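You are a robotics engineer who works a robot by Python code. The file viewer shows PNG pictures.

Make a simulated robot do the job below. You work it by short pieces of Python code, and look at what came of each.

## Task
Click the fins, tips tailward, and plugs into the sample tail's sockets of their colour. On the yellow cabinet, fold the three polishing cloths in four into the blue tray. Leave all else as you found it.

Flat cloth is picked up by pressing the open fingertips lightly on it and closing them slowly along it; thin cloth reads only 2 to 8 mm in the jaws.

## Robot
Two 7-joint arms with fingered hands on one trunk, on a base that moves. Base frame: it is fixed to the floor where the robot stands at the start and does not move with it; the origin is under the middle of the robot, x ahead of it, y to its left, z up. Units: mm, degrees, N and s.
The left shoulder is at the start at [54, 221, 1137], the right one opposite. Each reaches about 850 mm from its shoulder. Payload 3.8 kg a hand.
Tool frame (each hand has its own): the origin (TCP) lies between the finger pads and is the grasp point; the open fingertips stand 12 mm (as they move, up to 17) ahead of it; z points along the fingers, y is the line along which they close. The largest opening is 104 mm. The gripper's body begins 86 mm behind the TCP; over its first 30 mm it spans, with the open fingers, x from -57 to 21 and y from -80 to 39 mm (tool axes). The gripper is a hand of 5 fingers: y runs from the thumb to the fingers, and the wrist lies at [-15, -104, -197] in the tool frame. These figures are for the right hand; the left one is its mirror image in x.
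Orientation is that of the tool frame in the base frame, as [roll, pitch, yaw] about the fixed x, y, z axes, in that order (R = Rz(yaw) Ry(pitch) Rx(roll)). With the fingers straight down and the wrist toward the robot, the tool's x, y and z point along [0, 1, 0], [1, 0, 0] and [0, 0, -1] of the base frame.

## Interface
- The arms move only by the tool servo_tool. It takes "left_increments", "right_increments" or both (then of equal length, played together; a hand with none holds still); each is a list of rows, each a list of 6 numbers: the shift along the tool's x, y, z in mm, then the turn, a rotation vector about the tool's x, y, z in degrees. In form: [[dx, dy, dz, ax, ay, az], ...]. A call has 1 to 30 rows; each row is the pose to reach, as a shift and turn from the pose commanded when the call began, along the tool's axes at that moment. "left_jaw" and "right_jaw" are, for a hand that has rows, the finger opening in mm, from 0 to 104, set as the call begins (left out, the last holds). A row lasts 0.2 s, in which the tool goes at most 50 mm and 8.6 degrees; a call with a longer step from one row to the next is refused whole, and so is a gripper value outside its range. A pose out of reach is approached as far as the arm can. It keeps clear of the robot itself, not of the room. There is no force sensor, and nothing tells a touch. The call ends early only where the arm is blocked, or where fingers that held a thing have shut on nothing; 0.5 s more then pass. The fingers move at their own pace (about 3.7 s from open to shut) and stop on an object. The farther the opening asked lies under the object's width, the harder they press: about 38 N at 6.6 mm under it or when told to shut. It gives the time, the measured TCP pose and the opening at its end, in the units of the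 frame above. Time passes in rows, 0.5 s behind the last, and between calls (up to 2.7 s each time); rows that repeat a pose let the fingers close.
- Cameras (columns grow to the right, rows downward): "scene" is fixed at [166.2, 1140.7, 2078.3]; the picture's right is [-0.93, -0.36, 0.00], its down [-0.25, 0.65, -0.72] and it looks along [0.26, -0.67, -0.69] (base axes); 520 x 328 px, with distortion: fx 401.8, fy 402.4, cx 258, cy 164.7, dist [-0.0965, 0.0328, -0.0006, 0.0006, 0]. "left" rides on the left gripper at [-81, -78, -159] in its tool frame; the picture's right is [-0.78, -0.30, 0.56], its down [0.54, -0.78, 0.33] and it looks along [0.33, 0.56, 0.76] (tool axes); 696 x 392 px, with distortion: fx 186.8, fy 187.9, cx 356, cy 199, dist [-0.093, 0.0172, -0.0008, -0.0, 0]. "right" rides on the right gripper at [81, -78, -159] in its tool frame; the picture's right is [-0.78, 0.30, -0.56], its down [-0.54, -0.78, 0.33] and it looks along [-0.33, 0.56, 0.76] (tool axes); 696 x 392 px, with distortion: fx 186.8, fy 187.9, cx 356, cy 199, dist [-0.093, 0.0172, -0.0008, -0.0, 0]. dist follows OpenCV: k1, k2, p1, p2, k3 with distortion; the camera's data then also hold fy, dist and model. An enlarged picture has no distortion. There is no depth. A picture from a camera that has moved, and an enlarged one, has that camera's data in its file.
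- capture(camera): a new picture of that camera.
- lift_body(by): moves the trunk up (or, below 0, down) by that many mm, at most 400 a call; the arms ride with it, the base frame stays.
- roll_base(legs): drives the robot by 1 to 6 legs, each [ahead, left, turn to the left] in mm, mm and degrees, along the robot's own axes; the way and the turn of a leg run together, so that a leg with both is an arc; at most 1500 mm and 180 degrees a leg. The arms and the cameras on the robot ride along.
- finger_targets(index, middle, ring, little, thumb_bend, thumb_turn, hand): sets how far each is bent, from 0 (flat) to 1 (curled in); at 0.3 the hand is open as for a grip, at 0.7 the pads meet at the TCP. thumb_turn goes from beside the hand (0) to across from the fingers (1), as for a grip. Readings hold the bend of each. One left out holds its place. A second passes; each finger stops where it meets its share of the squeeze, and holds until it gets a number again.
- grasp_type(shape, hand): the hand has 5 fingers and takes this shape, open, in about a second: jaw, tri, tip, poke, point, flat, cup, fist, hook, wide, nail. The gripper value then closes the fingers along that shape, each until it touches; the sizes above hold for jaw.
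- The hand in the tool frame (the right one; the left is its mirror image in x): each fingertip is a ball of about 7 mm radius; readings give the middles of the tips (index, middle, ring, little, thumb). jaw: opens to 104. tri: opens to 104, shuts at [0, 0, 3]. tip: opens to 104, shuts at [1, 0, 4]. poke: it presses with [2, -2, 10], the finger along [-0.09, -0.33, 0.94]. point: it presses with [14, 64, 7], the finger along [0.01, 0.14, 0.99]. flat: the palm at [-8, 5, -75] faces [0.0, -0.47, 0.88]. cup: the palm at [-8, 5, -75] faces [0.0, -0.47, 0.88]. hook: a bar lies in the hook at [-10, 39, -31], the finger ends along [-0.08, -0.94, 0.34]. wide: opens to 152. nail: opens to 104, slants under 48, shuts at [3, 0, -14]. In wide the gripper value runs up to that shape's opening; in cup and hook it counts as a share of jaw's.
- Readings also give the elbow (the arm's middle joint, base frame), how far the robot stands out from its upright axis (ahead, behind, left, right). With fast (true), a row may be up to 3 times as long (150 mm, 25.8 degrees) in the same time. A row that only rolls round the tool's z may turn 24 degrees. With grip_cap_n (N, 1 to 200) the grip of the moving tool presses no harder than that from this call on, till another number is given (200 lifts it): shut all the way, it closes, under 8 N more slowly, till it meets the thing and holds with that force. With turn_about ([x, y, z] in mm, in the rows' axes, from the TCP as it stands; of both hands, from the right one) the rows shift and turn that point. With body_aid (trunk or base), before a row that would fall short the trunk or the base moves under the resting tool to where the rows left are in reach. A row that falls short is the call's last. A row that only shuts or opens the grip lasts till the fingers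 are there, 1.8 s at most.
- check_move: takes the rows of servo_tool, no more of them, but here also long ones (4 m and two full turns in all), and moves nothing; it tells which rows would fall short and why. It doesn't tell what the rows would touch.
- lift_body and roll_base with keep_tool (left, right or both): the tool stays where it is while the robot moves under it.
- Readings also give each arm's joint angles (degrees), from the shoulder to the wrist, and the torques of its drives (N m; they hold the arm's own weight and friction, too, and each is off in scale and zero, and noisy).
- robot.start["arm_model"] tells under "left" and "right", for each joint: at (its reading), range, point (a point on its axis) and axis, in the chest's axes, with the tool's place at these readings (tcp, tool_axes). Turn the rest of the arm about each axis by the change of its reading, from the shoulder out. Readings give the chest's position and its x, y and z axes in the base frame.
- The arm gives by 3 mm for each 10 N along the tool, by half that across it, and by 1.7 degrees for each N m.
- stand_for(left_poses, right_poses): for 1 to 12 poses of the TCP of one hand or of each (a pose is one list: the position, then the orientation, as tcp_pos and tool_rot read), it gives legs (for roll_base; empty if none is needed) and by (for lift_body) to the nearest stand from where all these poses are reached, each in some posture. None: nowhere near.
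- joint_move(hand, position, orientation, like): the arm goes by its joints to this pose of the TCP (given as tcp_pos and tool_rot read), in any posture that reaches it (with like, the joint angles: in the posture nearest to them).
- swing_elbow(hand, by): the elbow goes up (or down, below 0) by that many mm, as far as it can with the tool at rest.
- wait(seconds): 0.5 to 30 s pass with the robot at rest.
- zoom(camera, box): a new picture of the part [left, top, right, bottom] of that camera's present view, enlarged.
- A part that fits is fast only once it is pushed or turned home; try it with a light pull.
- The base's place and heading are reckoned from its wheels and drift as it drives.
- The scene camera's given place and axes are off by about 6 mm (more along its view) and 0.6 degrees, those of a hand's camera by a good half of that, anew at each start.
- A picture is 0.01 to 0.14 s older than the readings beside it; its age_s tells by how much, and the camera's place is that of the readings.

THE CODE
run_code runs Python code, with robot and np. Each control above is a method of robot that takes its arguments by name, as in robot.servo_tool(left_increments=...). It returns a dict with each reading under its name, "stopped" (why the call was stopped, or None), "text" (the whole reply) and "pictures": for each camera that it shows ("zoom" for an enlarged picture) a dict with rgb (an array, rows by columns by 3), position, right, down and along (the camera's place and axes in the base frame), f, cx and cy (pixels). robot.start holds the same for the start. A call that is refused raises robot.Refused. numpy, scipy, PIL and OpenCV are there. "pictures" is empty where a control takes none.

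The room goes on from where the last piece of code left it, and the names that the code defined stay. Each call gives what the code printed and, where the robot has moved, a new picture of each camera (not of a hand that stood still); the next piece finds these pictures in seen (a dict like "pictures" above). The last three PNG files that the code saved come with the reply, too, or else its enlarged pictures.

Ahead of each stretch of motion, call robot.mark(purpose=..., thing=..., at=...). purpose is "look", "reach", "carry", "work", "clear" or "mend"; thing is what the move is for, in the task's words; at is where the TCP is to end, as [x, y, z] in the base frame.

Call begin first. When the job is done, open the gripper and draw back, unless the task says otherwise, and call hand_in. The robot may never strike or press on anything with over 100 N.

Request:
begin()

```text
The code runs in /workdir/runs/start0.
t: 0.0
left_tcp_pos: [426.6, 346.5, 1038.4]
left_tool_rot: [180.0, -0.5, 90.2]
left_opening: 103.9
left_shape: jaw
left_bend: [0.3, 0.3, 0.3, 0.3, 0.3, 0.97]
left_fingertips: [[-5.3, 57.9, 3.1], [10.8, 58.9, 4.2], [27.8, 60.0, -0.8], [43.4, 57.1, -18.6], [0.6, -58.9, 2.4]]
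left_joint angles: [19.5, 64.3, 19.9, 129.9, 66.4, -98.4, 27.8]
left_joint torques: [6.89, 13.18, 5.52, 0.48, -0.54, 0.6, 0.07]
left_elbow: [103.0, 489.0, 1027.2]
right_tcp_pos: [418.5, -108.1, 1110.4]
right_tool_rot: [179.5, -0.3, 89.8]
right_opening: 103.7
right_shape: jaw
right_bend: [0.3, 0.3, 0.3, 0.3, 0.3, 0.97]
right_fingertips: [[6.4, 57.2, 3.0], [-11.2, 59.7, 3.4], [-27.4, 58.6, 0.7], [-43.1, 57.8, -18.6], [-0.3, -59.0, 1.7]]
right_joint angles: [118.0, 51.4, -75.8, 128.5, 81.1, -96.7, 75.4]
right_joint torques: [13.74, -0.42, 6.74, -2.08, -0.53, 0.33, 0.03]
right_elbow: [244.2, -432.1, 1211.9]
trunk travel left (down, up): [-216.0, 240.0]
robot x, y, heading: [-1.2, -0.1, -0.1]
stands out: [500.0, 330.0, 560.0, 490.0]
chest position: [14.2, 0.1, 1142.9]
chest axes: [[0.9884, -0.0001, -0.1518], [0.0001, 1.0, -0.0001], [0.1518, 0.0, 0.9884]]
at 0 s; pictures: scene, right, left
```

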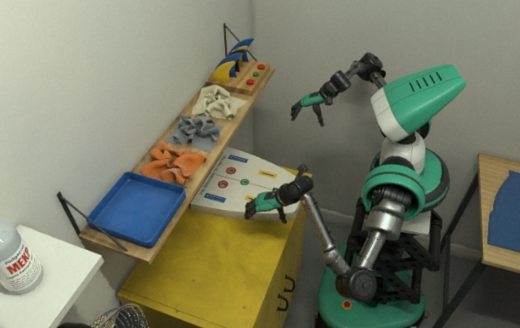

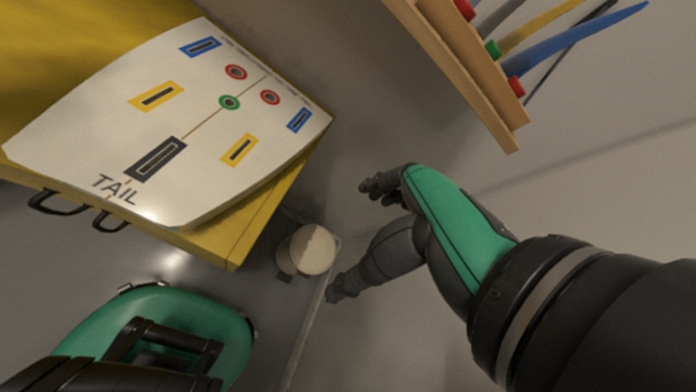

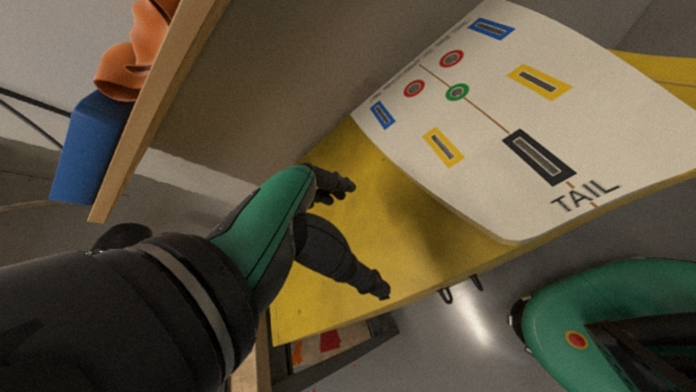

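```python
import numpy as np, cv2
from PIL import Image
print(robot.start.keys())
for k,v in robot.start['pictures'].items():
    print(k,{a:(b if a!='rgb' else b.shape) for a,b in v.items()})
print(robot.start['arm_model'])
z1=robot.zoom(camera='scene',box=[190,20,300,110])
z2=robot.zoom(camera='scene',box=[130,70,260,200])
z3=robot.zoom(camera='scene',box=[170,130,320,240])
print(z1['text'])
print({a:(b if a!='rgb' else b.shape) for a,b in z1['pictures']['zoom'].items()})
```

```text
dict_keys(['stopped', 'text', 't', 'left_tcp_pos', 'left_tool_rot', 'left_opening', 'left_shape', 'left_bend', 'left_fingertips', 'left_joint angles', 'left_joint torques', 'left_elbow', 'right_tcp_pos', 'right_tool_rot', 'right_opening', 'right_shape', 'right_bend', 'right_fingertips', 'right_joint angles', 'right_joint torques', 'right_elbow', 'trunk travel left (down, up)', 'robot x, y, heading', 'stands out', 'chest position', 'chest axes', 'pictures', 'arm_model'])
scene {'position': array([ 166.2, 1140.7, 2078.3]), 'right': array([-0.9335, -0.3586,  0.    ]), 'down': array([-0.2488,  0.6477, -0.7201]), 'along': array([ 0.2582, -0.6722, -0.6939]), 'f': 401.8, 'cx': 258.0, 'cy': 164.7, 'fy': 402.4, 'dist': array([-0.0965,  0.0328, -0.0006,  0.0006,  0.    ]), 'model': 'radial', 'age_s': 0.094, 'rgb': (328, 520, 3)}
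right {'position': array([ 340. ,  -27.2, 1268.7]), 'right': array([ 0.2895, -0.7784,  0.5569]), 'down': array([-0.7751, -0.532 , -0.3408]), 'along': array([ 0.5616, -0.333 , -0.7574]), 'f': 186.8, 'cx': 356.0, 'cy': 199.0, 'fy': 187.9, 'dist': array([-0.093 ,  0.0172, -0.0008, -0.    ,  0.    ]), 'model': 'radial', 'age_s': 0.072, 'rgb': (392, 696, 3)}
left {'position': array([ 348.1,  263.4, 1197. ]), 'right': array([-0.293 , -0.773 , -0.5626]), 'down': array([-0.7787,  0.5344, -0.3287]), 'along': array([ 0.5548,  0.3419, -0.7585]), 'f': 186.8, 'cx': 356.0, 'cy': 199.0, 'fy': 187.9, 'dist': array([-0.093 ,  0.0172, -0.0008, -0.    ,  0.    ]), 'model': 'radial', 'age_s': 0.089, 'rgb': (392, 696, 3)}
{'left': {'at': [19.52, 64.29, 19.9, 129.91, 66.42, -98.43, 27.76], 'range': [[-66.0, 170.0], [-23.0, 147.0], [-147.0, 147.0], [2.0, 144.0], [-164.0, 164.0], [-115.0, 115.0], [-172.0, 172.0]], 'point': [[39.7, 152.0, 0.2], [39.7, 221.0, 0.2], [52.4, 300.0, -35.6], [105.3, 488.5, -101.3], [176.7, 463.0, -23.0], [290.1, 359.3, 138.7], [329.4, 359.9, 100.3]], 'axis': [[0.0, -1.0, -0.0001], [0.9425, 0.0, 0.3343], [-0.145, -0.901, 0.4088], [0.604, -0.4079, -0.6847], [-0.5081, 0.4648, -0.7251], [-0.3211, -0.8834, -0.3413], [-0.716, -0.0094, 0.698]], 'slides': [False, False, False, False, False, False, False], 'tcp': [423.3, 346.5, -40.5], 'tool_axes': [[-0.0046, 1.0, 0.0087], [0.9884, 0.0033, 0.1518], [0.1518, 0.0093, -0.9884]]}, 'right': {'at': [118.02, 51.42, -75.79, 128.48, 81.1, -96.69, 75.42], 'range': [[-66.0, 170.0], [-23.0, 147.0], [-147.0, 147.0], [2.0, 144.0], [-164.0, 164.0], [-115.0, 115.0], [-172.0, 172.0]], 'point': [[39.7, -152.1, 0.2], [39.7, -221.2, 0.2], [88.0, -289.6, 25.9], [216.9, -431.6, 102.7], [249.3, -337.8, 148.0], [269.5, -123.8, 207.3], [309.2, -123.7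, 169.3]], 'axis': [[0.0, -1.0, -0.0001], [0.4699, 0.0001, -0.8827], [0.5505, -0.7817, 0.293], [-0.625, -0.1532, 0.7655], [0.0907, 0.9597, 0.2661], [0.6694, -0.2566, 0.6972], [0.7218, 0.0023, -0.6921]], 'slides': [False, False, False, False, False, False, False], 'tcp': [404.2, -108.1, 29.4], 'tool_axes': [[0.0019, 1.0, 0.0052], [0.9871, -0.0027, 0.1599], [0.1599, 0.0048, -0.9871]]}}
3.56 times; it has an f, cx and cy of its own
{'position': array([ 166.2, 1140.7, 2078.3]), 'right': array([-0.9335, -0.3586,  0.    ]), 'down': array([-0.2488,  0.6477, -0.7201]), 'along': array([ 0.2582, -0.6722, -0.6939]), 'f': 1431.8, 'cx': 307.2, 'cy': 522.1, 'age_s': 0.094, 'rgb': (327, 520, 3)}
at 0 s; pictures: 002_zoom.png, 003_zoom.png, 004_zoom.png
```

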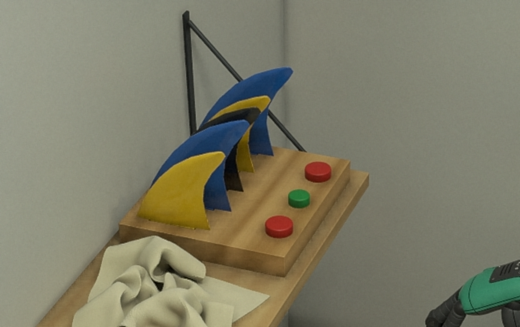

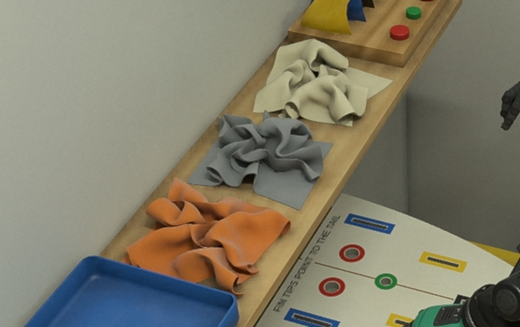

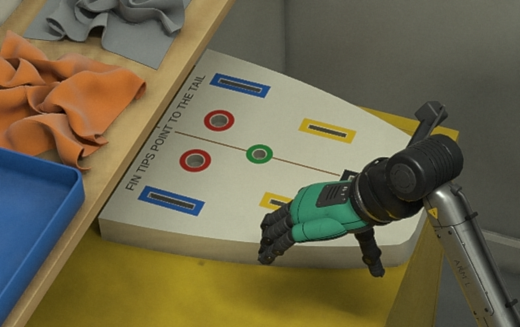

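```python
import os,pickle
print(os.listdir('.'))
P={}
P['s0']=robot.start['pictures']['scene'];P['r0']=robot.start['pictures']['right'];P['l0']=robot.start['pictures']['left']
P['z1']=z1['pictures']['zoom'];P['z2']=z2['pictures']['zoom'];P['z3']=z3['pictures']['zoom']
def Z(name,cam,box):
    r=robot.zoom(camera=cam,box=box); P[name]=r['pictures']['zoom']; return P[name]
def save(name,p,s=2,grid=0):
    im=p['rgb'] if isinstance(p,dict) else p
    im=cv2.resize(im,None,fx=s,fy=s,interpolation=cv2.INTER_CUBIC)
    if grid:
        im=im.copy()
        for x in range(0,int(im.shape[1]/s),grid):
            cv2.line(im,(int((x+.5)*s),0),(int((x+.5)*s),8),(255,0,255),1);cv2.putText(im,str(x),(int(x*s)+2,18),0,0.35,(255,0,255),1)
        for y in range(0,int(im.shape[0]/s),grid):
            cv2.line(im,(0,int((y+.5)*s)),(8,int((y+.5)*s)),(255,0,255),1);cv2.putText(im,str(y),(10,int(y*s)+4),0,0.35,(255,0,255),1)
    Image.fromarray(im).save(name+'.png')
save('a',P['s0'],3)
save('b',Z('zr1','right',[0,0,350,280]),2)
save('c',Z('zr2','right',[380,0,696,180]),2)
```

```text
['now.json', '.link', '.new', '.mark', '.shown', 'printed.txt', 'pics']
at 0 s; pictures: a.png, b.png, c.png
```

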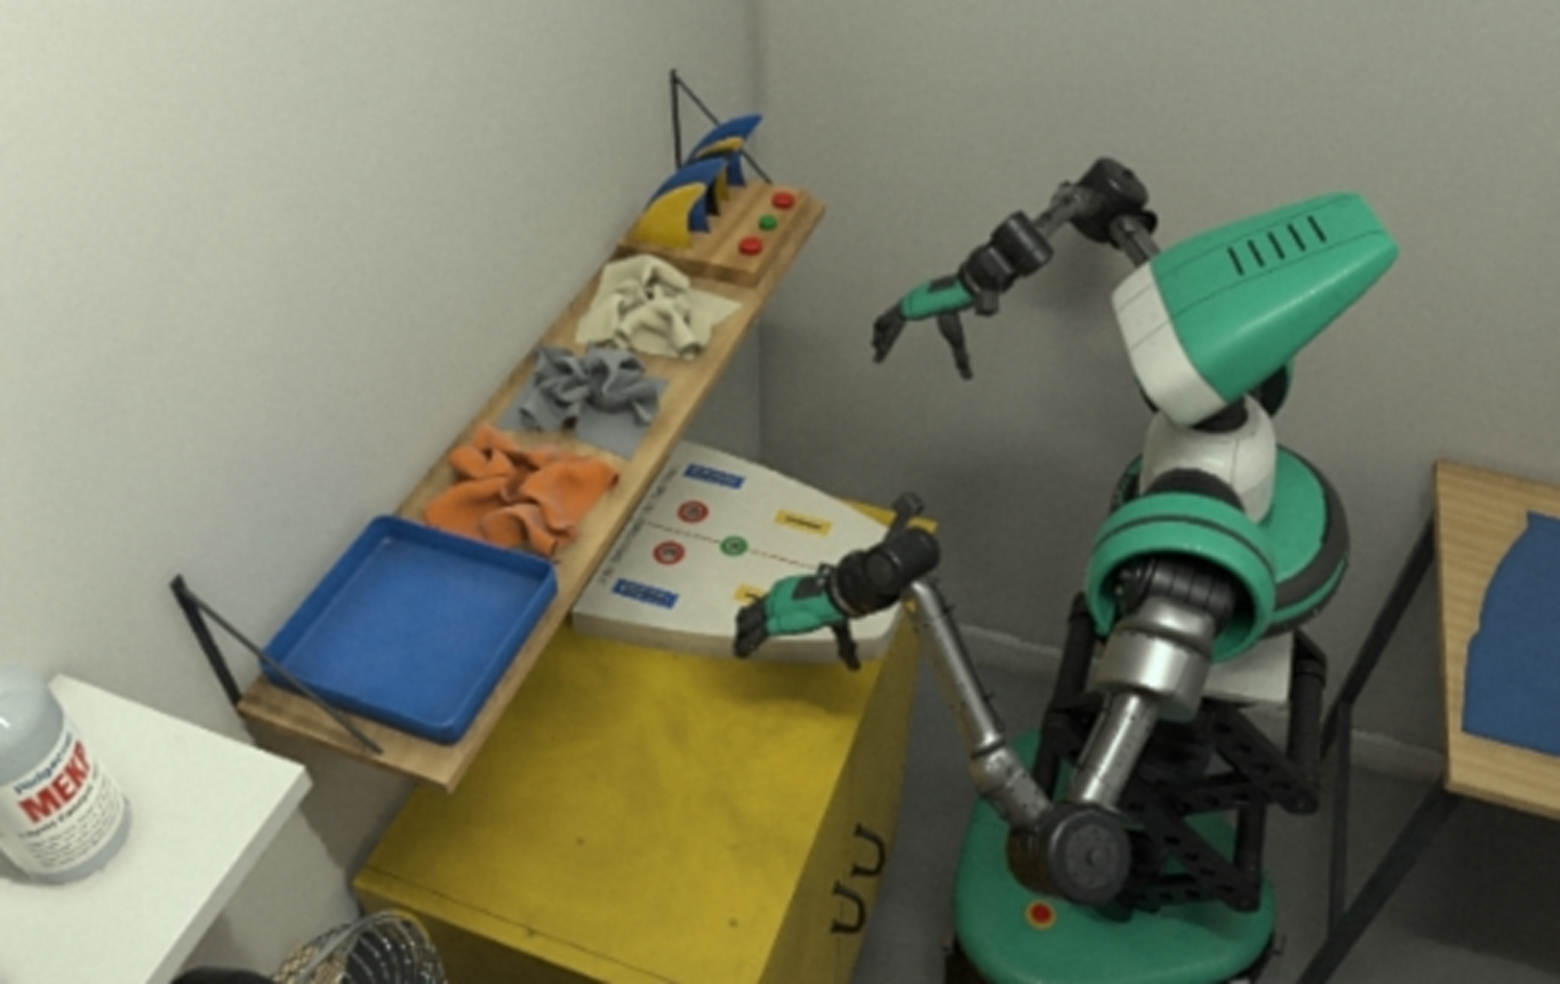

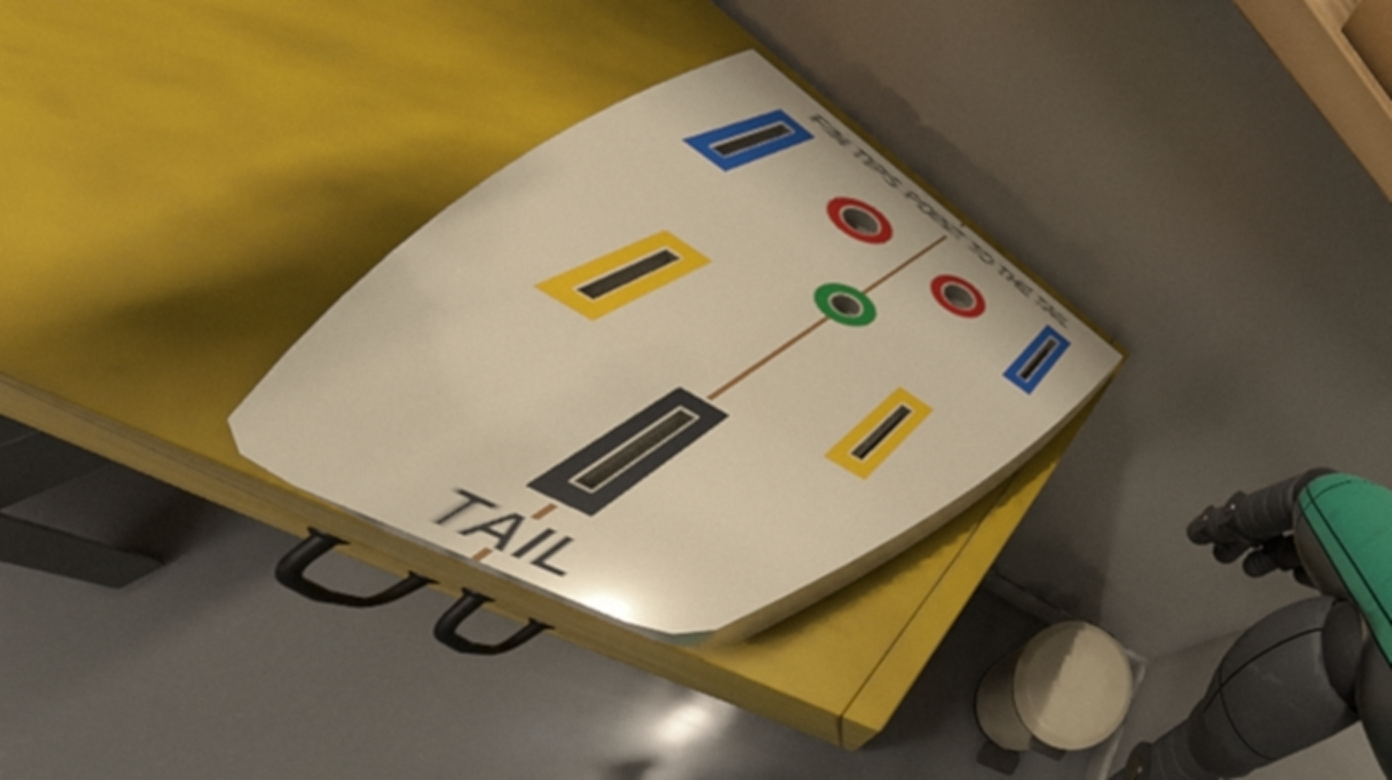

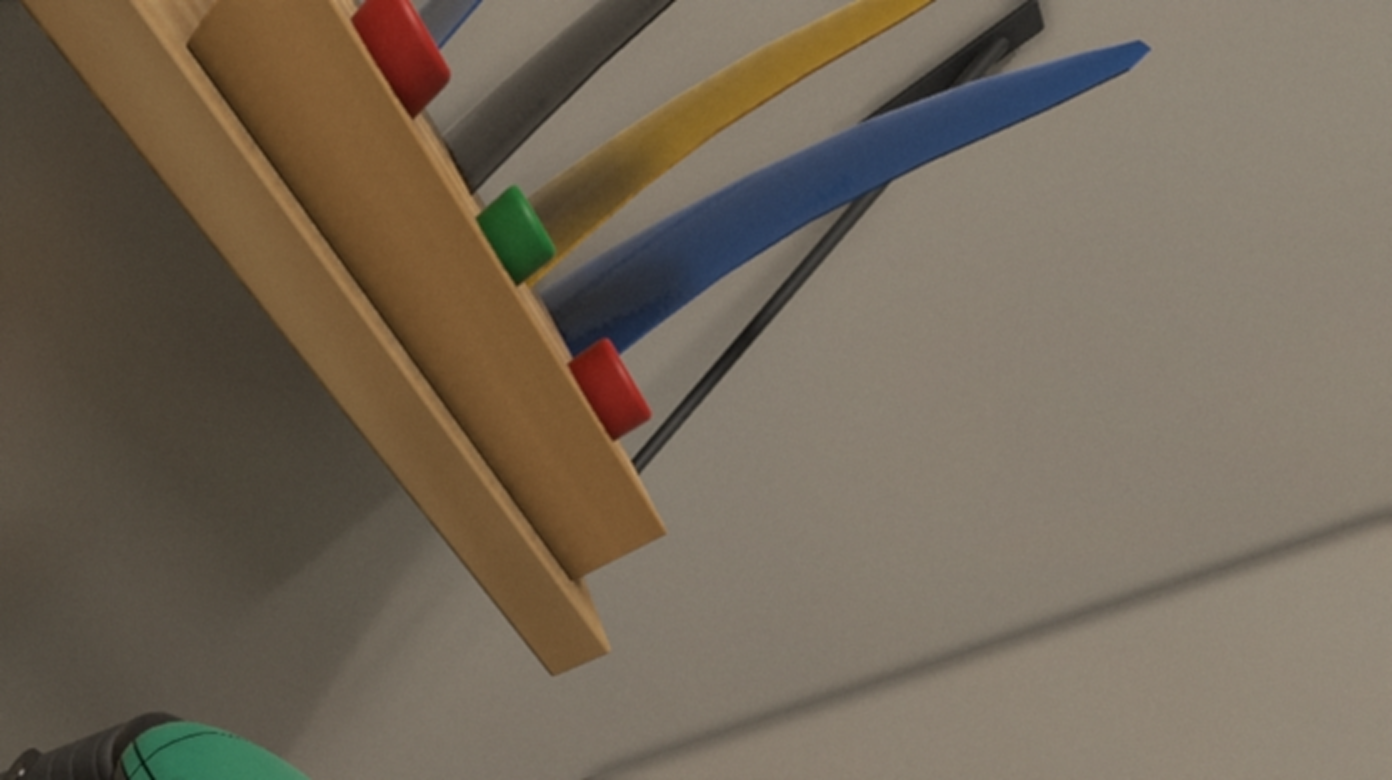

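```python
def ray(p,u,v):
    f=p['f'];fy=p.get('fy',f)
    if 'dist' in p and p['dist'] is not None and np.any(p['dist']):
        K=np.array([[f,0,p['cx']],[0,fy,p['cy']],[0,0,1]])
        x,y=cv2.undistortPointsIter(np.array([[[u,v]]],float),K,np.array(p['dist']),None,None,(3,100,1e-9))[0,0]
    else: x=(u-p['cx'])/f;y=(v-p['cy'])/fy
    d=p['right']*x+p['down']*y+p['along']
    return np.array(p['position'],float),d/np.linalg.norm(d)
def proj(p,X):
    X=np.atleast_2d(np.array(X,float))-p['position']
    x=X@p['right']/(X@p['along']);y=X@p['down']/(X@p['along'])
    if 'dist' in p:
        k1,k2,p1,p2,k3=p['dist'];r2=x*x+y*y;c=1+k1*r2+k2*r2**2+k3*r2**3
        x,y=x*c+2*p1*x*y+p2*(r2+2*x*x),y*c+p1*(r2+2*y*y)+2*p2*x*y
    return np.squeeze(np.c_[x*p['f']+p['cx'],y*p.get('fy',p['f'])+p['cy']])
def tri(*obs):
    A=np.zeros((3,3));b=np.zeros(3);R=[]
    for p,u,v in obs:
        if isinstance(p,str):p=P[p]
        o,d=ray(p,u,v);M=np.eye(3)-np.outer(d,d);A+=M;b+=M@o;R.append((o,M))
    X=np.linalg.solve(A,b)
    return X.round(1),[round(float(np.linalg.norm(M@(X-o))),1) for o,M in R]
def onz(p,u,v,z):
    if isinstance(p,str):p=P[p]
    o,d=ray(p,u,v);return (o+d*(z-o[2])/d[2]).round(1)
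def onpl(p,u,v,ax,val):
    if isinstance(p,str):p=P[p]
    o,d=ray(p,u,v);return (o+d*(val-o[ax])/d[ax]).round(1)
np.set_printoptions(suppress=True,precision=2,linewidth=150)
save('a',Z('zl1','left',[330,0,680,260]),2)
save('b',Z('zl2','left',[0,0,300,240]),2)
save('c',Z('zs1','scene',[200,25,285,105]),3)
for k in ['zr1','zr2','zl1','zl2','zs1']: print(k,P[k]['rgb'].shape,P[k]['f'],P[k]['cx'],P[k]['cy'])
```

```text
zr1 (390, 696, 3) 231.3 590.4 278.9
zr2 (390, 696, 3) 352.5 -28.8 425.0
zl1 (390, 696, 3) 248.5 126.8 298.6
zl2 (390, 696, 3) 269.0 667.2 323.6
zs1 (327, 520, 3) 1613.0 323.1 567.0
at 0 s; pictures: a.png, b.png, c.png
```

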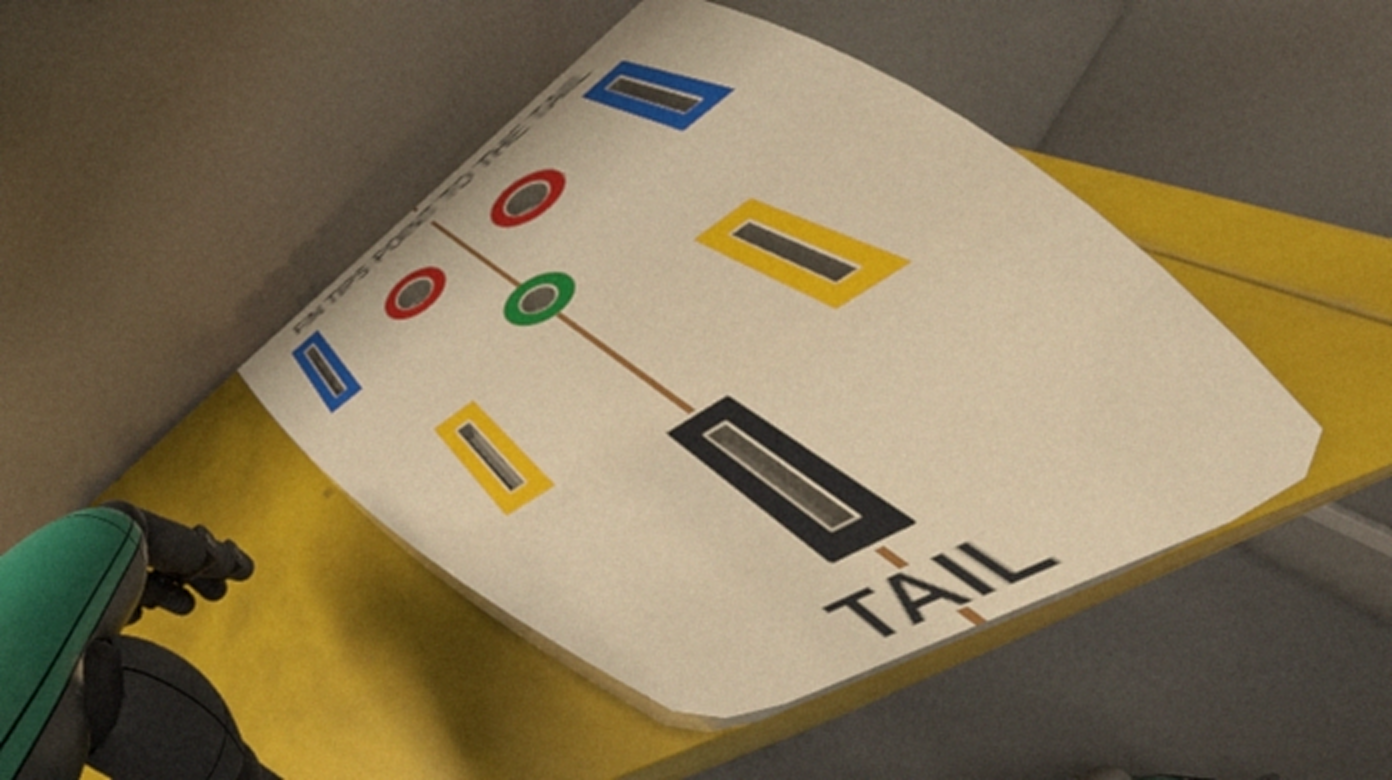

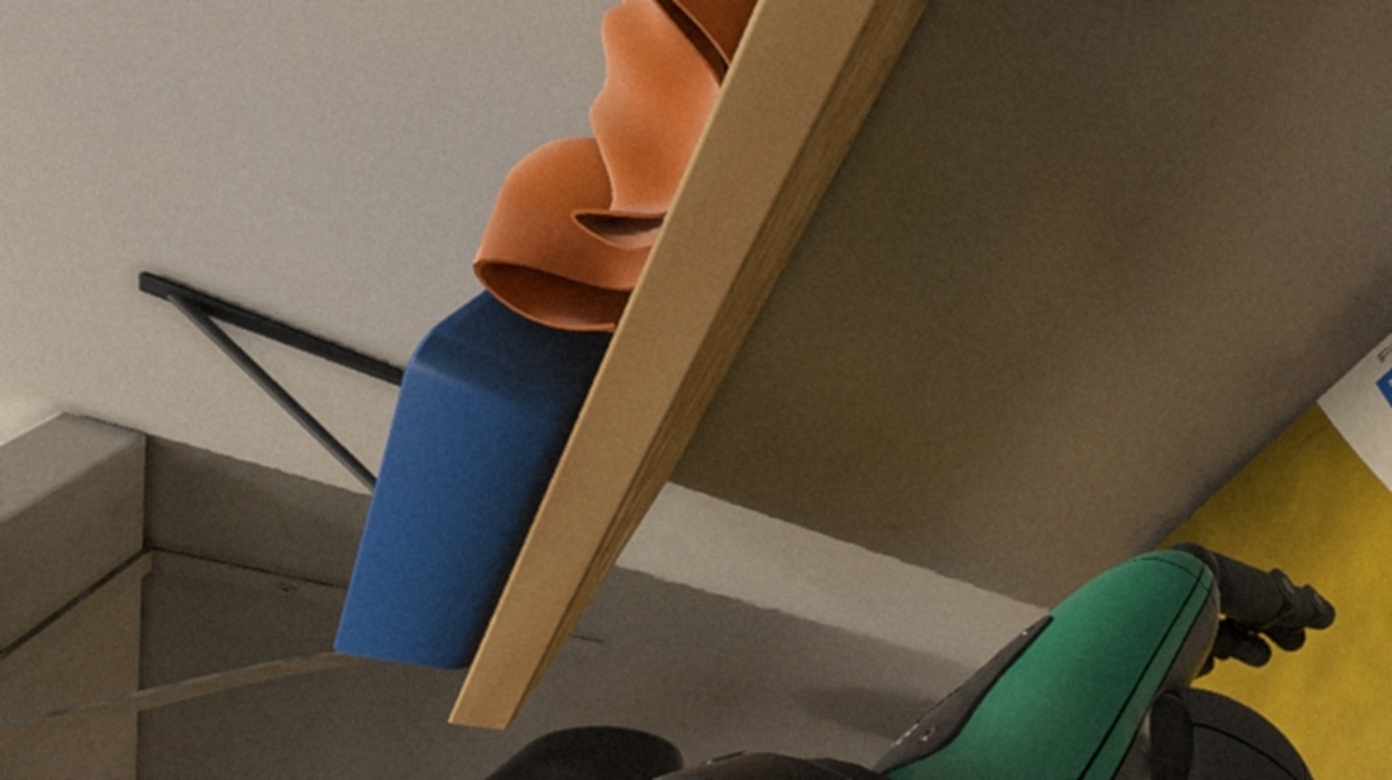

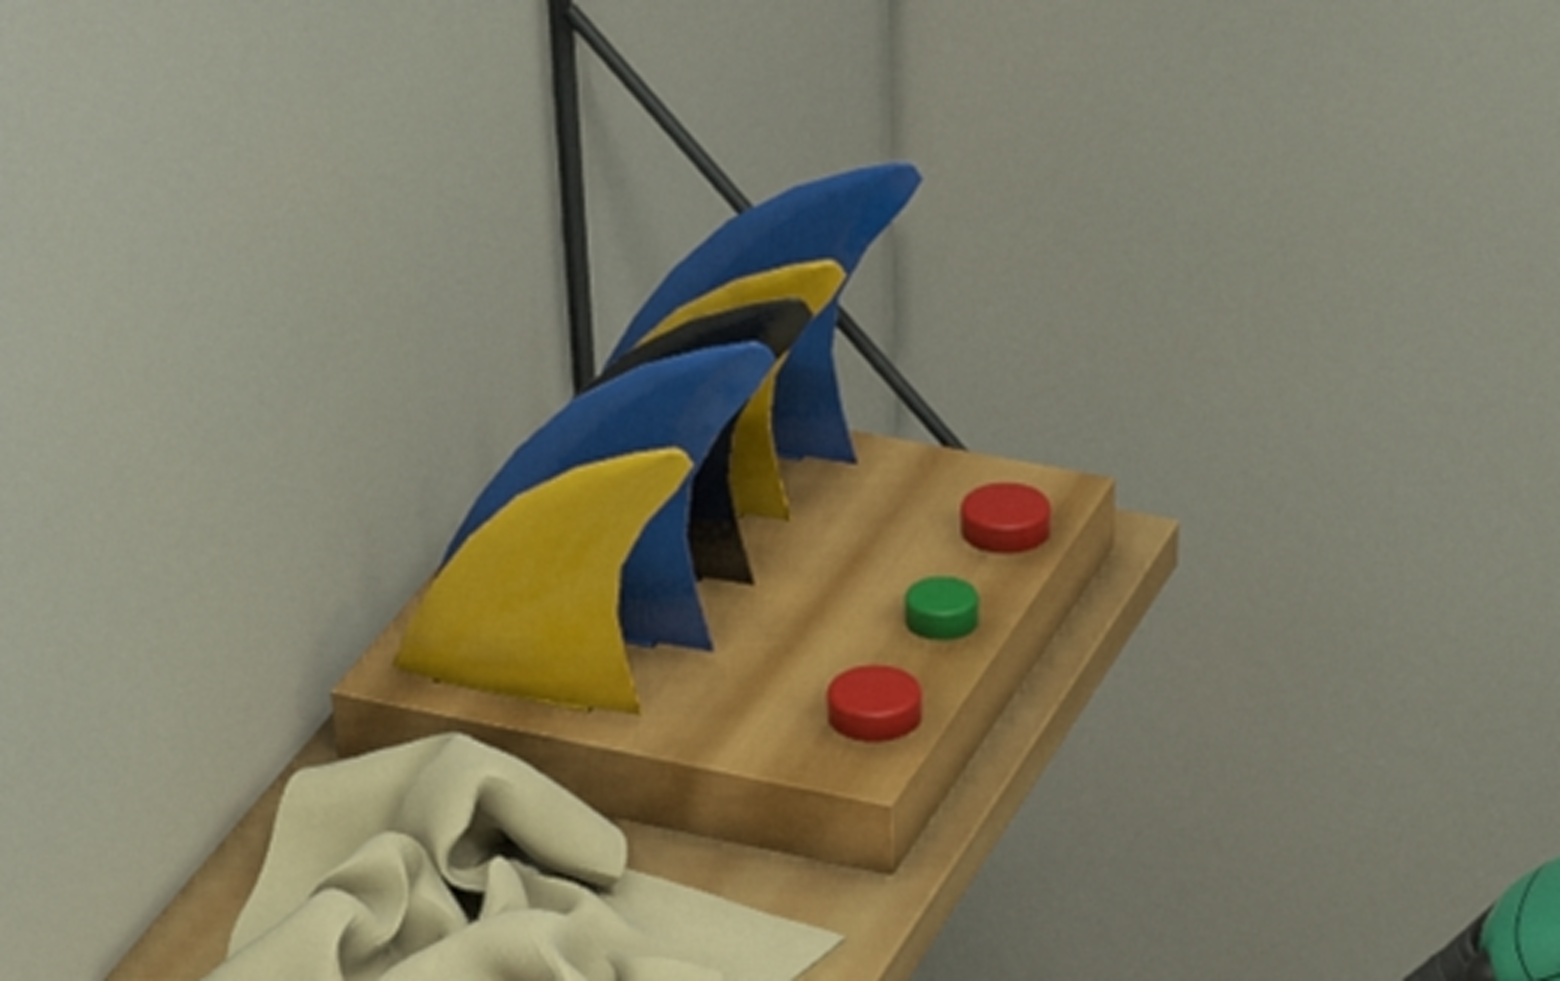

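```python
def o(n,u,v,s=2): return (n,(u+.5)/s-.5,(v+.5)/s-.5)
print('redL',tri(o('zr1',859,220),o('zl1',415,293),('z3',195,160)))
print('redR',tri(o('zr1',958,296),o('zl1',528,198),('z3',219,120)))
print('green',tri(o('zr1',845,304),o('zl1',539,298),('z3',259,154)))
print('redL',tri(o('zr1',859,220),o('zl1',415,293)))
print('redR',tri(o('zr1',958,296),o('zl1',528,198)))
print('green',tri(o('zr1',845,304),o('zl1',539,298)))
cr={'blueL':[(781,110),(813,136),(725,170),(684,141)],'yelL':[(666,230),(711,260),(593,320),(535,286)],'black':[(680,388),(728,414),(591,516),(527,486)],'yelR':[(900,388),(933,409),(864,479),(825,457)],'blueR':[(1048,326),(1071,343),(1029,394),(1003,376)]}
cl={'blueL':[(292,352),(319,331),(362,389),(333,412)],'yelL':[(435,429),(473,401),(554,484),(510,515)],'black':[(668,434),(729,396),(915,522),(834,562)],'yelR':[(695,239),(751,199),(911,262),(837,307)],'blueR':[(584,96),(623,61),(734,89),(684,130)]}
for k in cr:
    pts=[tri(o('zr1',*a),o('zl1',*b)) for a,b in zip(cr[k],cl[k])]
    print(k,[(p[0].tolist(),p[1][0]) for p in pts],np.mean([p[0] for p in pts],0))
print('shelf corner R top',tri(o('zr2',610,651),o('zs1',1178,522,3)))
print('shelf corner R bottom',tri(o('zr2',553,675),o('zs1',1178,563,3)))
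print('rack front R top',tri(o('zr2',665,533),o('zs1',1114,480,3)))
print('rack front R bot',tri(o('zr2',580,579),o('zs1',1114,548,3)))
print('rack front L bot',tri(o('zr2',189,46),o('zs1',893,872,3)))
print('blue tip',tri(o('zr2',1146,44),o('zs1',918,172,3)))
print('red top',tri(o('zr2',630,378),o('zs1',1006,507,3)))
print('green top',tri(o('zr2',535,220),o('zs1',942,595,3)))
print('shelf L top',tri(o('zl2',449,721),o('s0',449,783,3)))
print('bracket L top',tri(o('zl2',143,280),o('s0',178,580,3)))
print('bracket R top',tri(o('zr2',1035,10),o('s0',674,72,3)))
print('cab near R',tri(o('zr1',841,716),o('s0',935,535,3)))
```

```text
redL (array([675.9, 186.7, 941.7]), [3.7, 5.9, 3.3])
redR (array([677.1, 104.9, 940.5]), [3.4, 6.5, 4.1])
green (array([600.5, 145.7, 941. ]), [3.3, 6.4, 4.5])
redL (array([666.2, 184.1, 949.5]), [2.7, 2.7])
redR (array([667.1, 103.9, 948.7]), [2.7, 2.7])
green (array([592., 144., 949.]), [2.3, 2.3])
blueL [([709.2, 271.2, 949.0], 2.9), ([706.7, 246.5, 949.8], 3.7), ([626.5, 246.8, 948.5], 3.1), ([625.9, 270.5, 948.8], 2.8)] [667.08 258.75 949.03]
yelL [([559.4, 228.2, 948.5], 2.6), ([559.4, 203.8, 948.6], 2.5), ([485.3, 203.3, 948.3], 1.7), ([484.0, 227.2, 949.2], 2.5)] [522.02 215.62 948.65]
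black [([477.0, 156.3, 946.8], 1.8), ([476.9, 131.8, 948.2], 2.1), ([397.9, 131.5, 946.8], 1.0), ([397.6, 156.0, 947.4], 1.2)] [437.35 143.9  947.3 ]
yelR [([560.6, 83.8, 946.6], 1.7), ([560.5, 59.4, 947.1], 2.2), ([485.7, 59.5, 946.8], 1.8), ([486.0, 83.6, 946.2], 1.3)] [523.2   71.57 946.67]
blueR [([710.0, 40.3, 947.2], 2.3), ([710.5, 16.1, 947.6], 2.6), ([627.6, 16.3, 947.5], 2.2), ([628.1, 40.2, 946.3], 2.0)] [669.05  28.23 947.15]
shelf corner R top (array([ 624.3, -266. , 1226.2]), [9.6, 9.6])
shelf corner R bottom (array([ 625.2, -267.4, 1208.8]), [8.7, 8.7])
rack front R top (array([ 638.6, -239.2, 1253.7]), [9.6, 9.6])
rack front R bot (array([ 638.3, -239.7, 1228.8]), [10.3, 10.3])
rack front L bot (array([ 638.4,  -23.7, 1230.7]), [5.3, 5.3])
blue tip (array([ 695.7, -211.2, 1366.7]), [10.7, 10.7])
red top (array([ 660.5, -192.7, 1264.7]), [9.7, 9.7])
green top (array([ 660.9, -131.2, 1265.4]), [8.3, 8.3])
shelf L top (array([ 608.3,  734. , 1231.7]), [0.6, 0.6])
bracket L top (array([ 825.6,  730.2, 1391.7]), [2.2, 2.2])
bracket R top (array([ 836.8, -250.1, 1390.3]), [12.1, 12.1])
cab near R (array([369. ,  -9.8, 896.1]), [4.5, 4.5])
at 0 s; pictures: none, as the robot has not moved
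```

```python
from scipy.spatial.transform import Rotation as Rot
from scipy.optimize import least_squares
AM=robot.start['arm_model']
S=robot.start
def rpy2R(r): return Rot.from_euler('xyz',r,degrees=True).as_matrix()
def R2rpy(R): return Rot.from_matrix(R).as_euler('xyz',degrees=True)
def fk(h,q,chest=None):
    m=AM[h];R=np.eye(3);t=np.zeros(3);pts=[]
    for i in range(7):
        p=np.array(m['point'][i]);a=np.array(m['axis'][i]);a=a/np.linalg.norm(a)
        pts.append(R@p+t)
        Ri=Rot.from_rotvec(a*np.radians(q[i]-m['at'][i])).as_matrix()
        t=R@(p-Ri@p)+t;R=R@Ri
    X=R@np.array(m['tcp'])+t;T=R@np.array(m['tool_axes']).T
    if chest is None: chest=(np.array(S['chest position']),np.array(S['chest axes']).T)
    c,C=chest
    return C@X+c,C@T,np.array(pts)@C.T+c
for h in['left','right']:
    X,T,pts=fk(h,S[h+'_joint angles']);print(X,R2rpy(T));print(pts);print(np.linalg.norm(np.diff(pts,axis=0),axis=1), (pts-X)@T)
for n,(u,v) in dict(farL=(357,882),nearR=(935,525),nearL=(762,980)).items(): print(n,onz(*o('s0',u,v,3),900))
for n,(u,v) in dict(a=(385,519),b=(557,570),c=(452,740),d=(260,655)).items(): print('tray',n,onz(*o('s0',u,v,3),1265))
print(tri(o('zl2',336,652),o('s0',455,730,3)))
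for u,v in [(272,347),(269,300),(385,308),(350,115)]: print(onz('l0',u,v,900))
save('a',Z('t','scene',[100,200,360,328]),3)
save('b',Z('zl3','left',[250,180,696,392]),2)
save('c',Z('zr3','right',[0,180,380,392]),2)
```

```text
[ 426.59  346.62 1038.53] [179.99  -0.51  90.23]
[[  53.49  152.1  1137.06]
 [  53.49  221.1  1137.05]
 [  60.6   300.1  1099.74]
 [ 102.9   488.61 1026.77]
 [ 185.39  463.11 1093.29]
 [ 322.09  359.41 1235.84]
 [ 355.11  360.02 1191.93]]
[ 69.    87.66 206.52 108.99 223.07  54.95] [[-192.18 -373.85 -100.35]
 [-123.18 -373.57  -99.72]
 [ -44.54 -366.15  -61.7 ]
 [ 143.16 -323.11   12.97]
 [ 117.93 -240.72  -53.76]
 [  14.95 -104.41 -197.22]
 [  15.04  -71.39 -153.29]]
[ 418.02 -107.95 1110.35] [179.56  -0.23  89.89]
[[  53.45 -152.   1137.09]
 [  53.45 -221.1  1137.09]
 [ 105.11 -289.49 1155.16]
 [ 244.23 -431.45 1211.48]
 [ 283.1  -337.61 1251.27]
 [ 311.99 -123.58 1306.7 ]
 [ 345.44 -123.49 1263.1 ]]
[ 69.1   87.59 206.59 109.09 222.98  54.95] [[ -44.67 -364.24  -29.73]
 [-113.77 -364.11  -30.01]
 [-181.98 -312.17  -47.96]
 [-323.44 -172.34 -103.77]
 [-229.37 -133.35 -142.88]
 [ -15.05 -104.47 -197.22]
 [ -15.07  -71.36 -153.36]]
farL [809.5 719.  900. ]
nearR [378.  -24.4 900. ]
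nearL [365.4 659.  900. ]
tray a [ 807.4  518.5 1265. ]
tray b [ 620.   516.8 1265. ]
tray c [ 610.9  713.6 1265. ]
tray d [ 815.2  700.4 1265. ]
(array([ 615.6,  702.7, 1265.4]), [2.1, 2.1])
[361.1 718.8 900. ]
[462.8 716.9 900. ]
[359.3 416.3 900. ]
[810.1 325.8 900. ]
at 0 s; pictures: a.png, b.png, c.png
```

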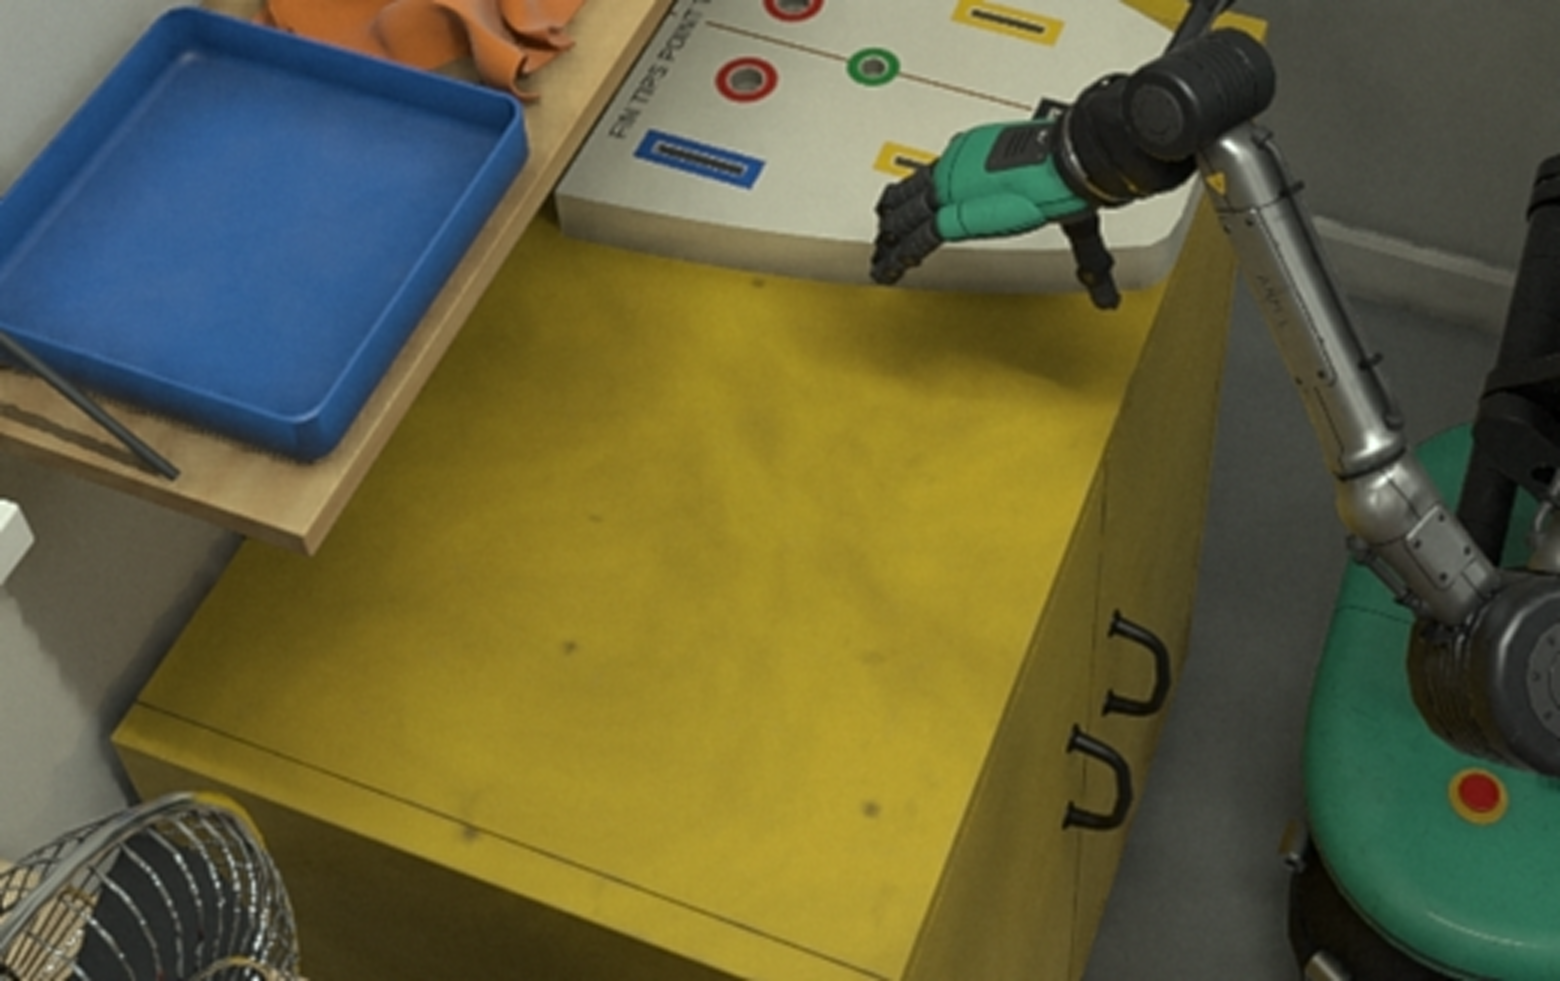

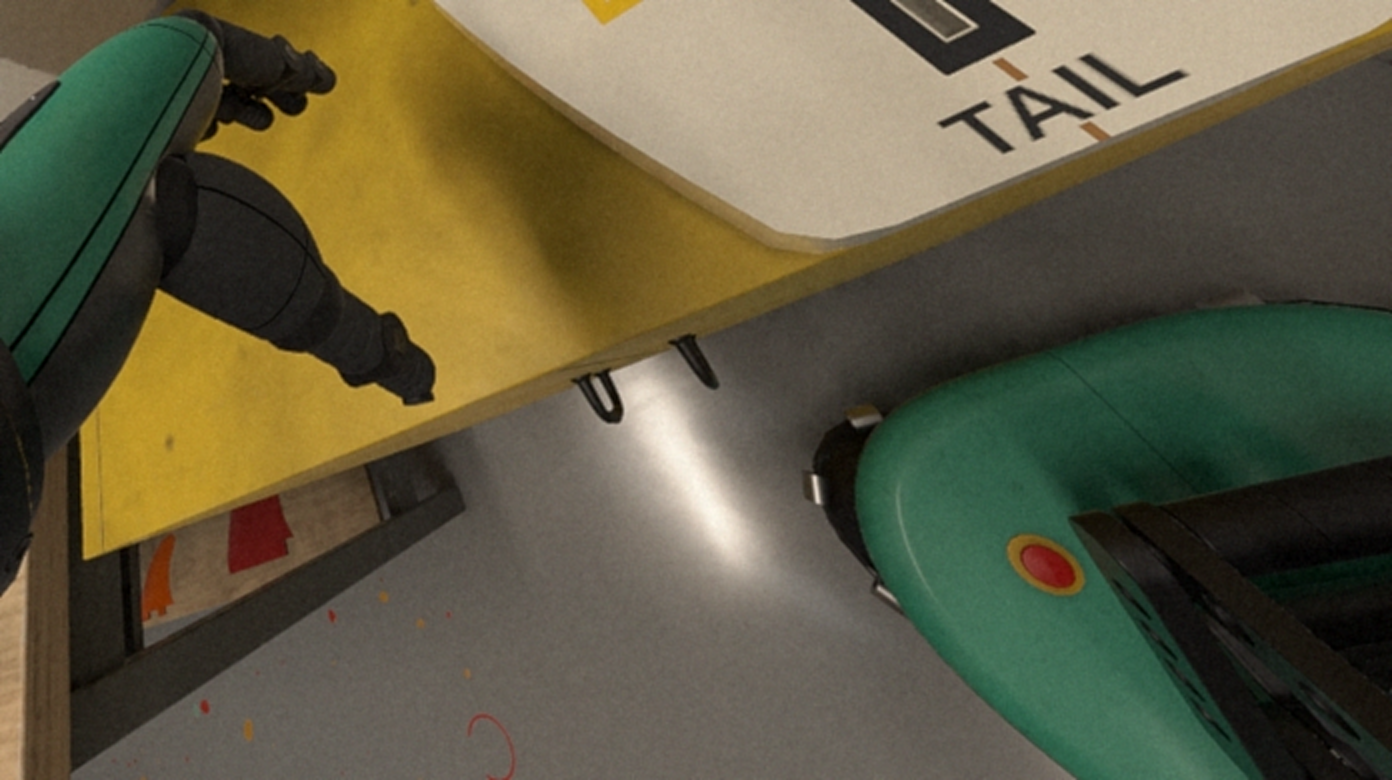

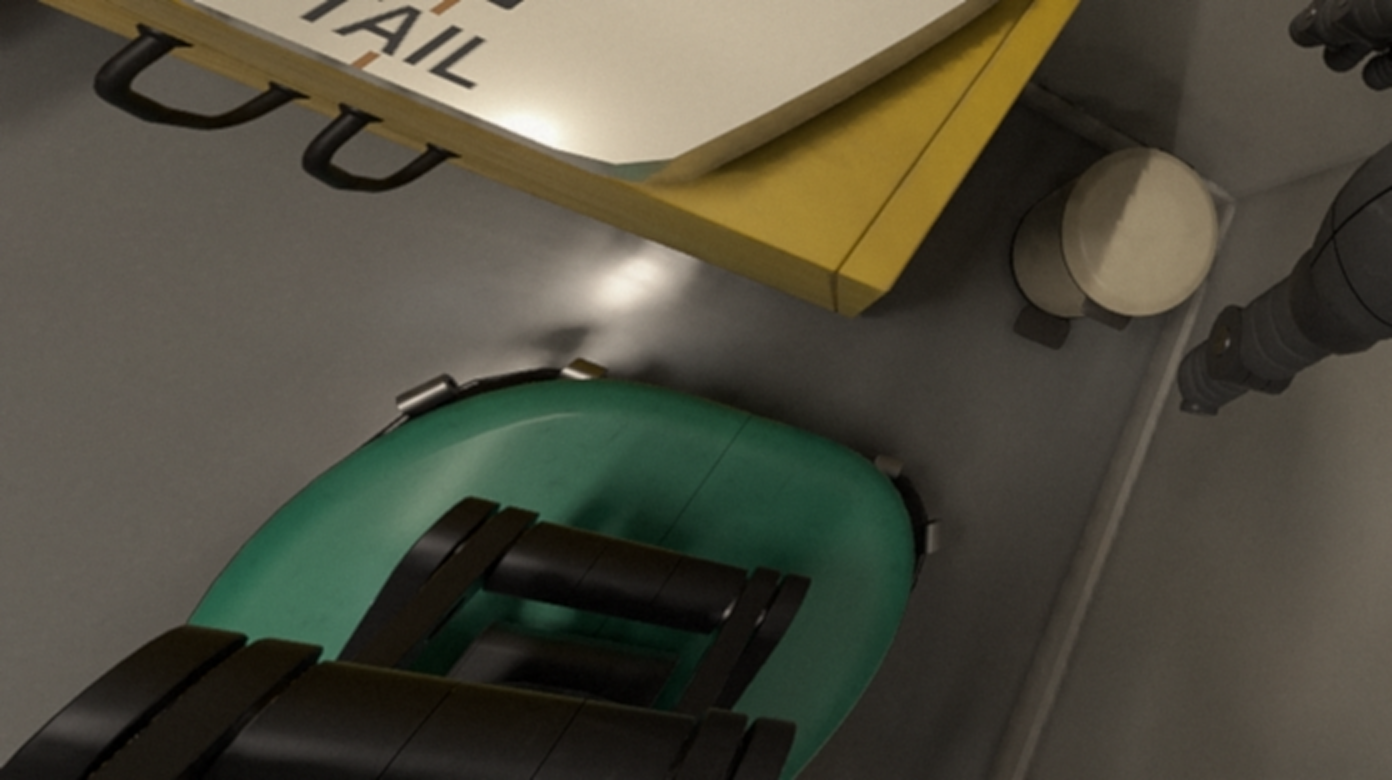

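```python
print('estop',tri(o('zl3',1045,565),o('t',1478,795,3)))
print('wheel thing',tri(o('zl3',813,487),o('zr3',425,395)),tri(o('zl3',863,415),o('zr3',584,368)))
print('base seam',tri(o('zl3',1050,350),o('zr3',752,415)))
print('handle1',tri(o('zl3',617,420),o('zr3',108,97)),tri(o('t',1130,795,3),o('zr3',150,118)),tri(o('t',1166,680,3),o('zr3',350,183)))
for u,v in [(1236,200),(1100,470),(1020,770)]: print('floor wall',onz(*o('zr3',u,v),80))
print('bin',onz(*o('zr3',1140,232),300))
for u,v in [(465,505),(80,770),(445,440)]: print('left table foot',onz(*o('zl3',u,v),0))
for u,v in [(1437,462),(1448,785)]: print('table behind',onz(*o('s0',u,v,3),750))
for u,v in [(305,770),(55,677),(150,980)]: print('white shelf',onz(*o('s0',u,v,3),1230),onz(*o('s0',u,v,3),1400))
for n,(u,v) in dict(rFL=(890,804),rBL=(333,693),rFR=(1114,480),y1f=(395,662),y1r=(638,712),b1r=(711,650),kr=(753,584),y2r=(789,519),b2r=(856,463),tab1=(435,681),tab2=(592,711)).items(): print(n,onz(*o('zs1',u,v,3),1254))
for n,(u,v) in dict(r1=(874,690),g=(942,595),r2=(1006,507)).items(): print(n,onz(*o('zs1',u,v,3),1265))
print(robot.stand_for(right_poses=[[760,-210,1305,*R2rpy(np.c_[[-.707,0,-.707],[0,1,0],[.707,0,-.707]])]])['text'])
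```

```text
estop (array([ 89.6, 141.7, 274.3]), [3.4, 3.4])
wheel thing (array([167.2, 277.8, 166. ]), [1.3, 1.3]) (array([226.7, 179. , 184.4]), [3.7, 3.7])
base seam (array([241. ,   1.5, 259.5]), [2.1, 2.1])
handle1 (array([324. , 374.5, 619.7]), [2.2, 2.2]) (array([323.8, 388.2, 562.8]), [1.7, 1.7]) (array([327.2, 294.7, 558.2]), [1.4, 1.4])
floor wall [ 839.4 -559.8   80. ]
floor wall [ 296.2 -496.1   80. ]
floor wall [ -55.9 -551.6   80. ]
bin [ 617.3 -320.3  300. ]
left table foot [245.1 841.2   0. ]
left table foot [ -21.2 2117.3    0. ]
left table foot [358.3 833.8   0. ]
table behind [-349.2 -619.1  750. ]
table behind [-354.5   47.8  750. ]
white shelf [ 729.4  767.5 1230. ] [ 616.5  842.3 1400. ]
white shelf [1004.8  773.7 1230. ] [ 836.7  847.3 1400. ]
white shelf [ 727.2  963.6 1230. ] [ 614.8  999.1 1400. ]
rFL [ 636.8  -16.4 1254. ]
rBL [ 822.6  -11.5 1254. ]
rFR [ 638.4 -221.9 1254. ]
y1f [ 812.4  -34.7 1254. ]
y1r [ 729.   -35.8 1254. ]
b1r [ 722.  -77. 1254.]
kr [ 725.  -118.3 1254. ]
y2r [ 729.7 -159.9 1254. ]
b2r [ 722.6 -201.4 1254. ]
tab1 [ 795.8  -29.2 1254. ]
tab2 [ 742.7  -31.1 1254. ]
r1 [ 658.4  -57.6 1265. ]
g [ 658.9 -116.9 1265. ]
r2 [ 659.1 -174.9 1265. ]
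legs: [[75.0, -225.0, 0.0], [0.0, 0.0, 30.0]]
by: 100.0
at 0 s; pictures: scene
```

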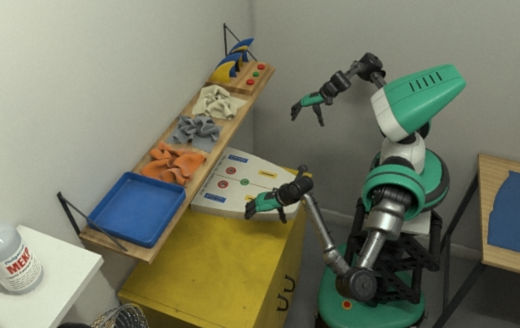

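```python
a=Z('sr','scene',[280,55,367,135]);b=Z('sl','scene',[238,160,325,230]);c=Z('rh','right',[310,140,560,330])
def overlay(p,pts,s=3,col=(255,0,0),im=None,r=2):
    if im is None: im=cv2.resize(p['rgb'],None,fx=s,fy=s,interpolation=cv2.INTER_CUBIC).copy()
    for q in np.atleast_2d(proj(p,pts)):
        if np.all(np.abs(q)<1e4): cv2.circle(im,(int(round((q[0]+.5)*s-.5)),int(round((q[1]+.5)*s-.5))),r,col,-1)
    return im
def T_of(r,h): return np.array(r[h+'_tcp_pos'],float),rpy2R(r[h+'_tool_rot'])
for n,p,h,s in[('a',a,'right',3),('b',b,'left',3),('c',c,'right',2)]:
    X,R=T_of(S,h);tips=np.array(S[h+'_fingertips'])@R.T+X
    im=overlay(p,tips,s)
    g=np.array([[0,y,z] for y in range(-120,81,20) for z in range(-200,21,20)])
    if n!='c': im=overlay(p,g@R.T+X,s,(0,255,255),im,1)
    im=overlay(p,[X],s,(255,0,255),im,3)
    Image.fromarray(im).save(n+'.png')
print(onpl('s0',253,50,0,835),onpl('s0',253,140,0,835))
print(tri(('s0',253,50),o('zr2',1390,513)),tri(('s0',253,140),o('zr2',600,775)))
for u,v in[(1390,513),(600,775)]: print(onpl(*o('zr2',u,v),0,835))
```

```text
[ 835.  -531.7 1123.9] [ 835.  -519.   554.2]
(array([ 656.6, -270.4, 1329.3]), [77.9, 77.9]) (array([ 492.7,    4.1, 1189.7]), [149.4, 149.4])
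[ 835.  -570.6 1446.6]
[ 835.  -569.3 1159.4]
at 0 s; pictures: a.png, b.png, c.png
```

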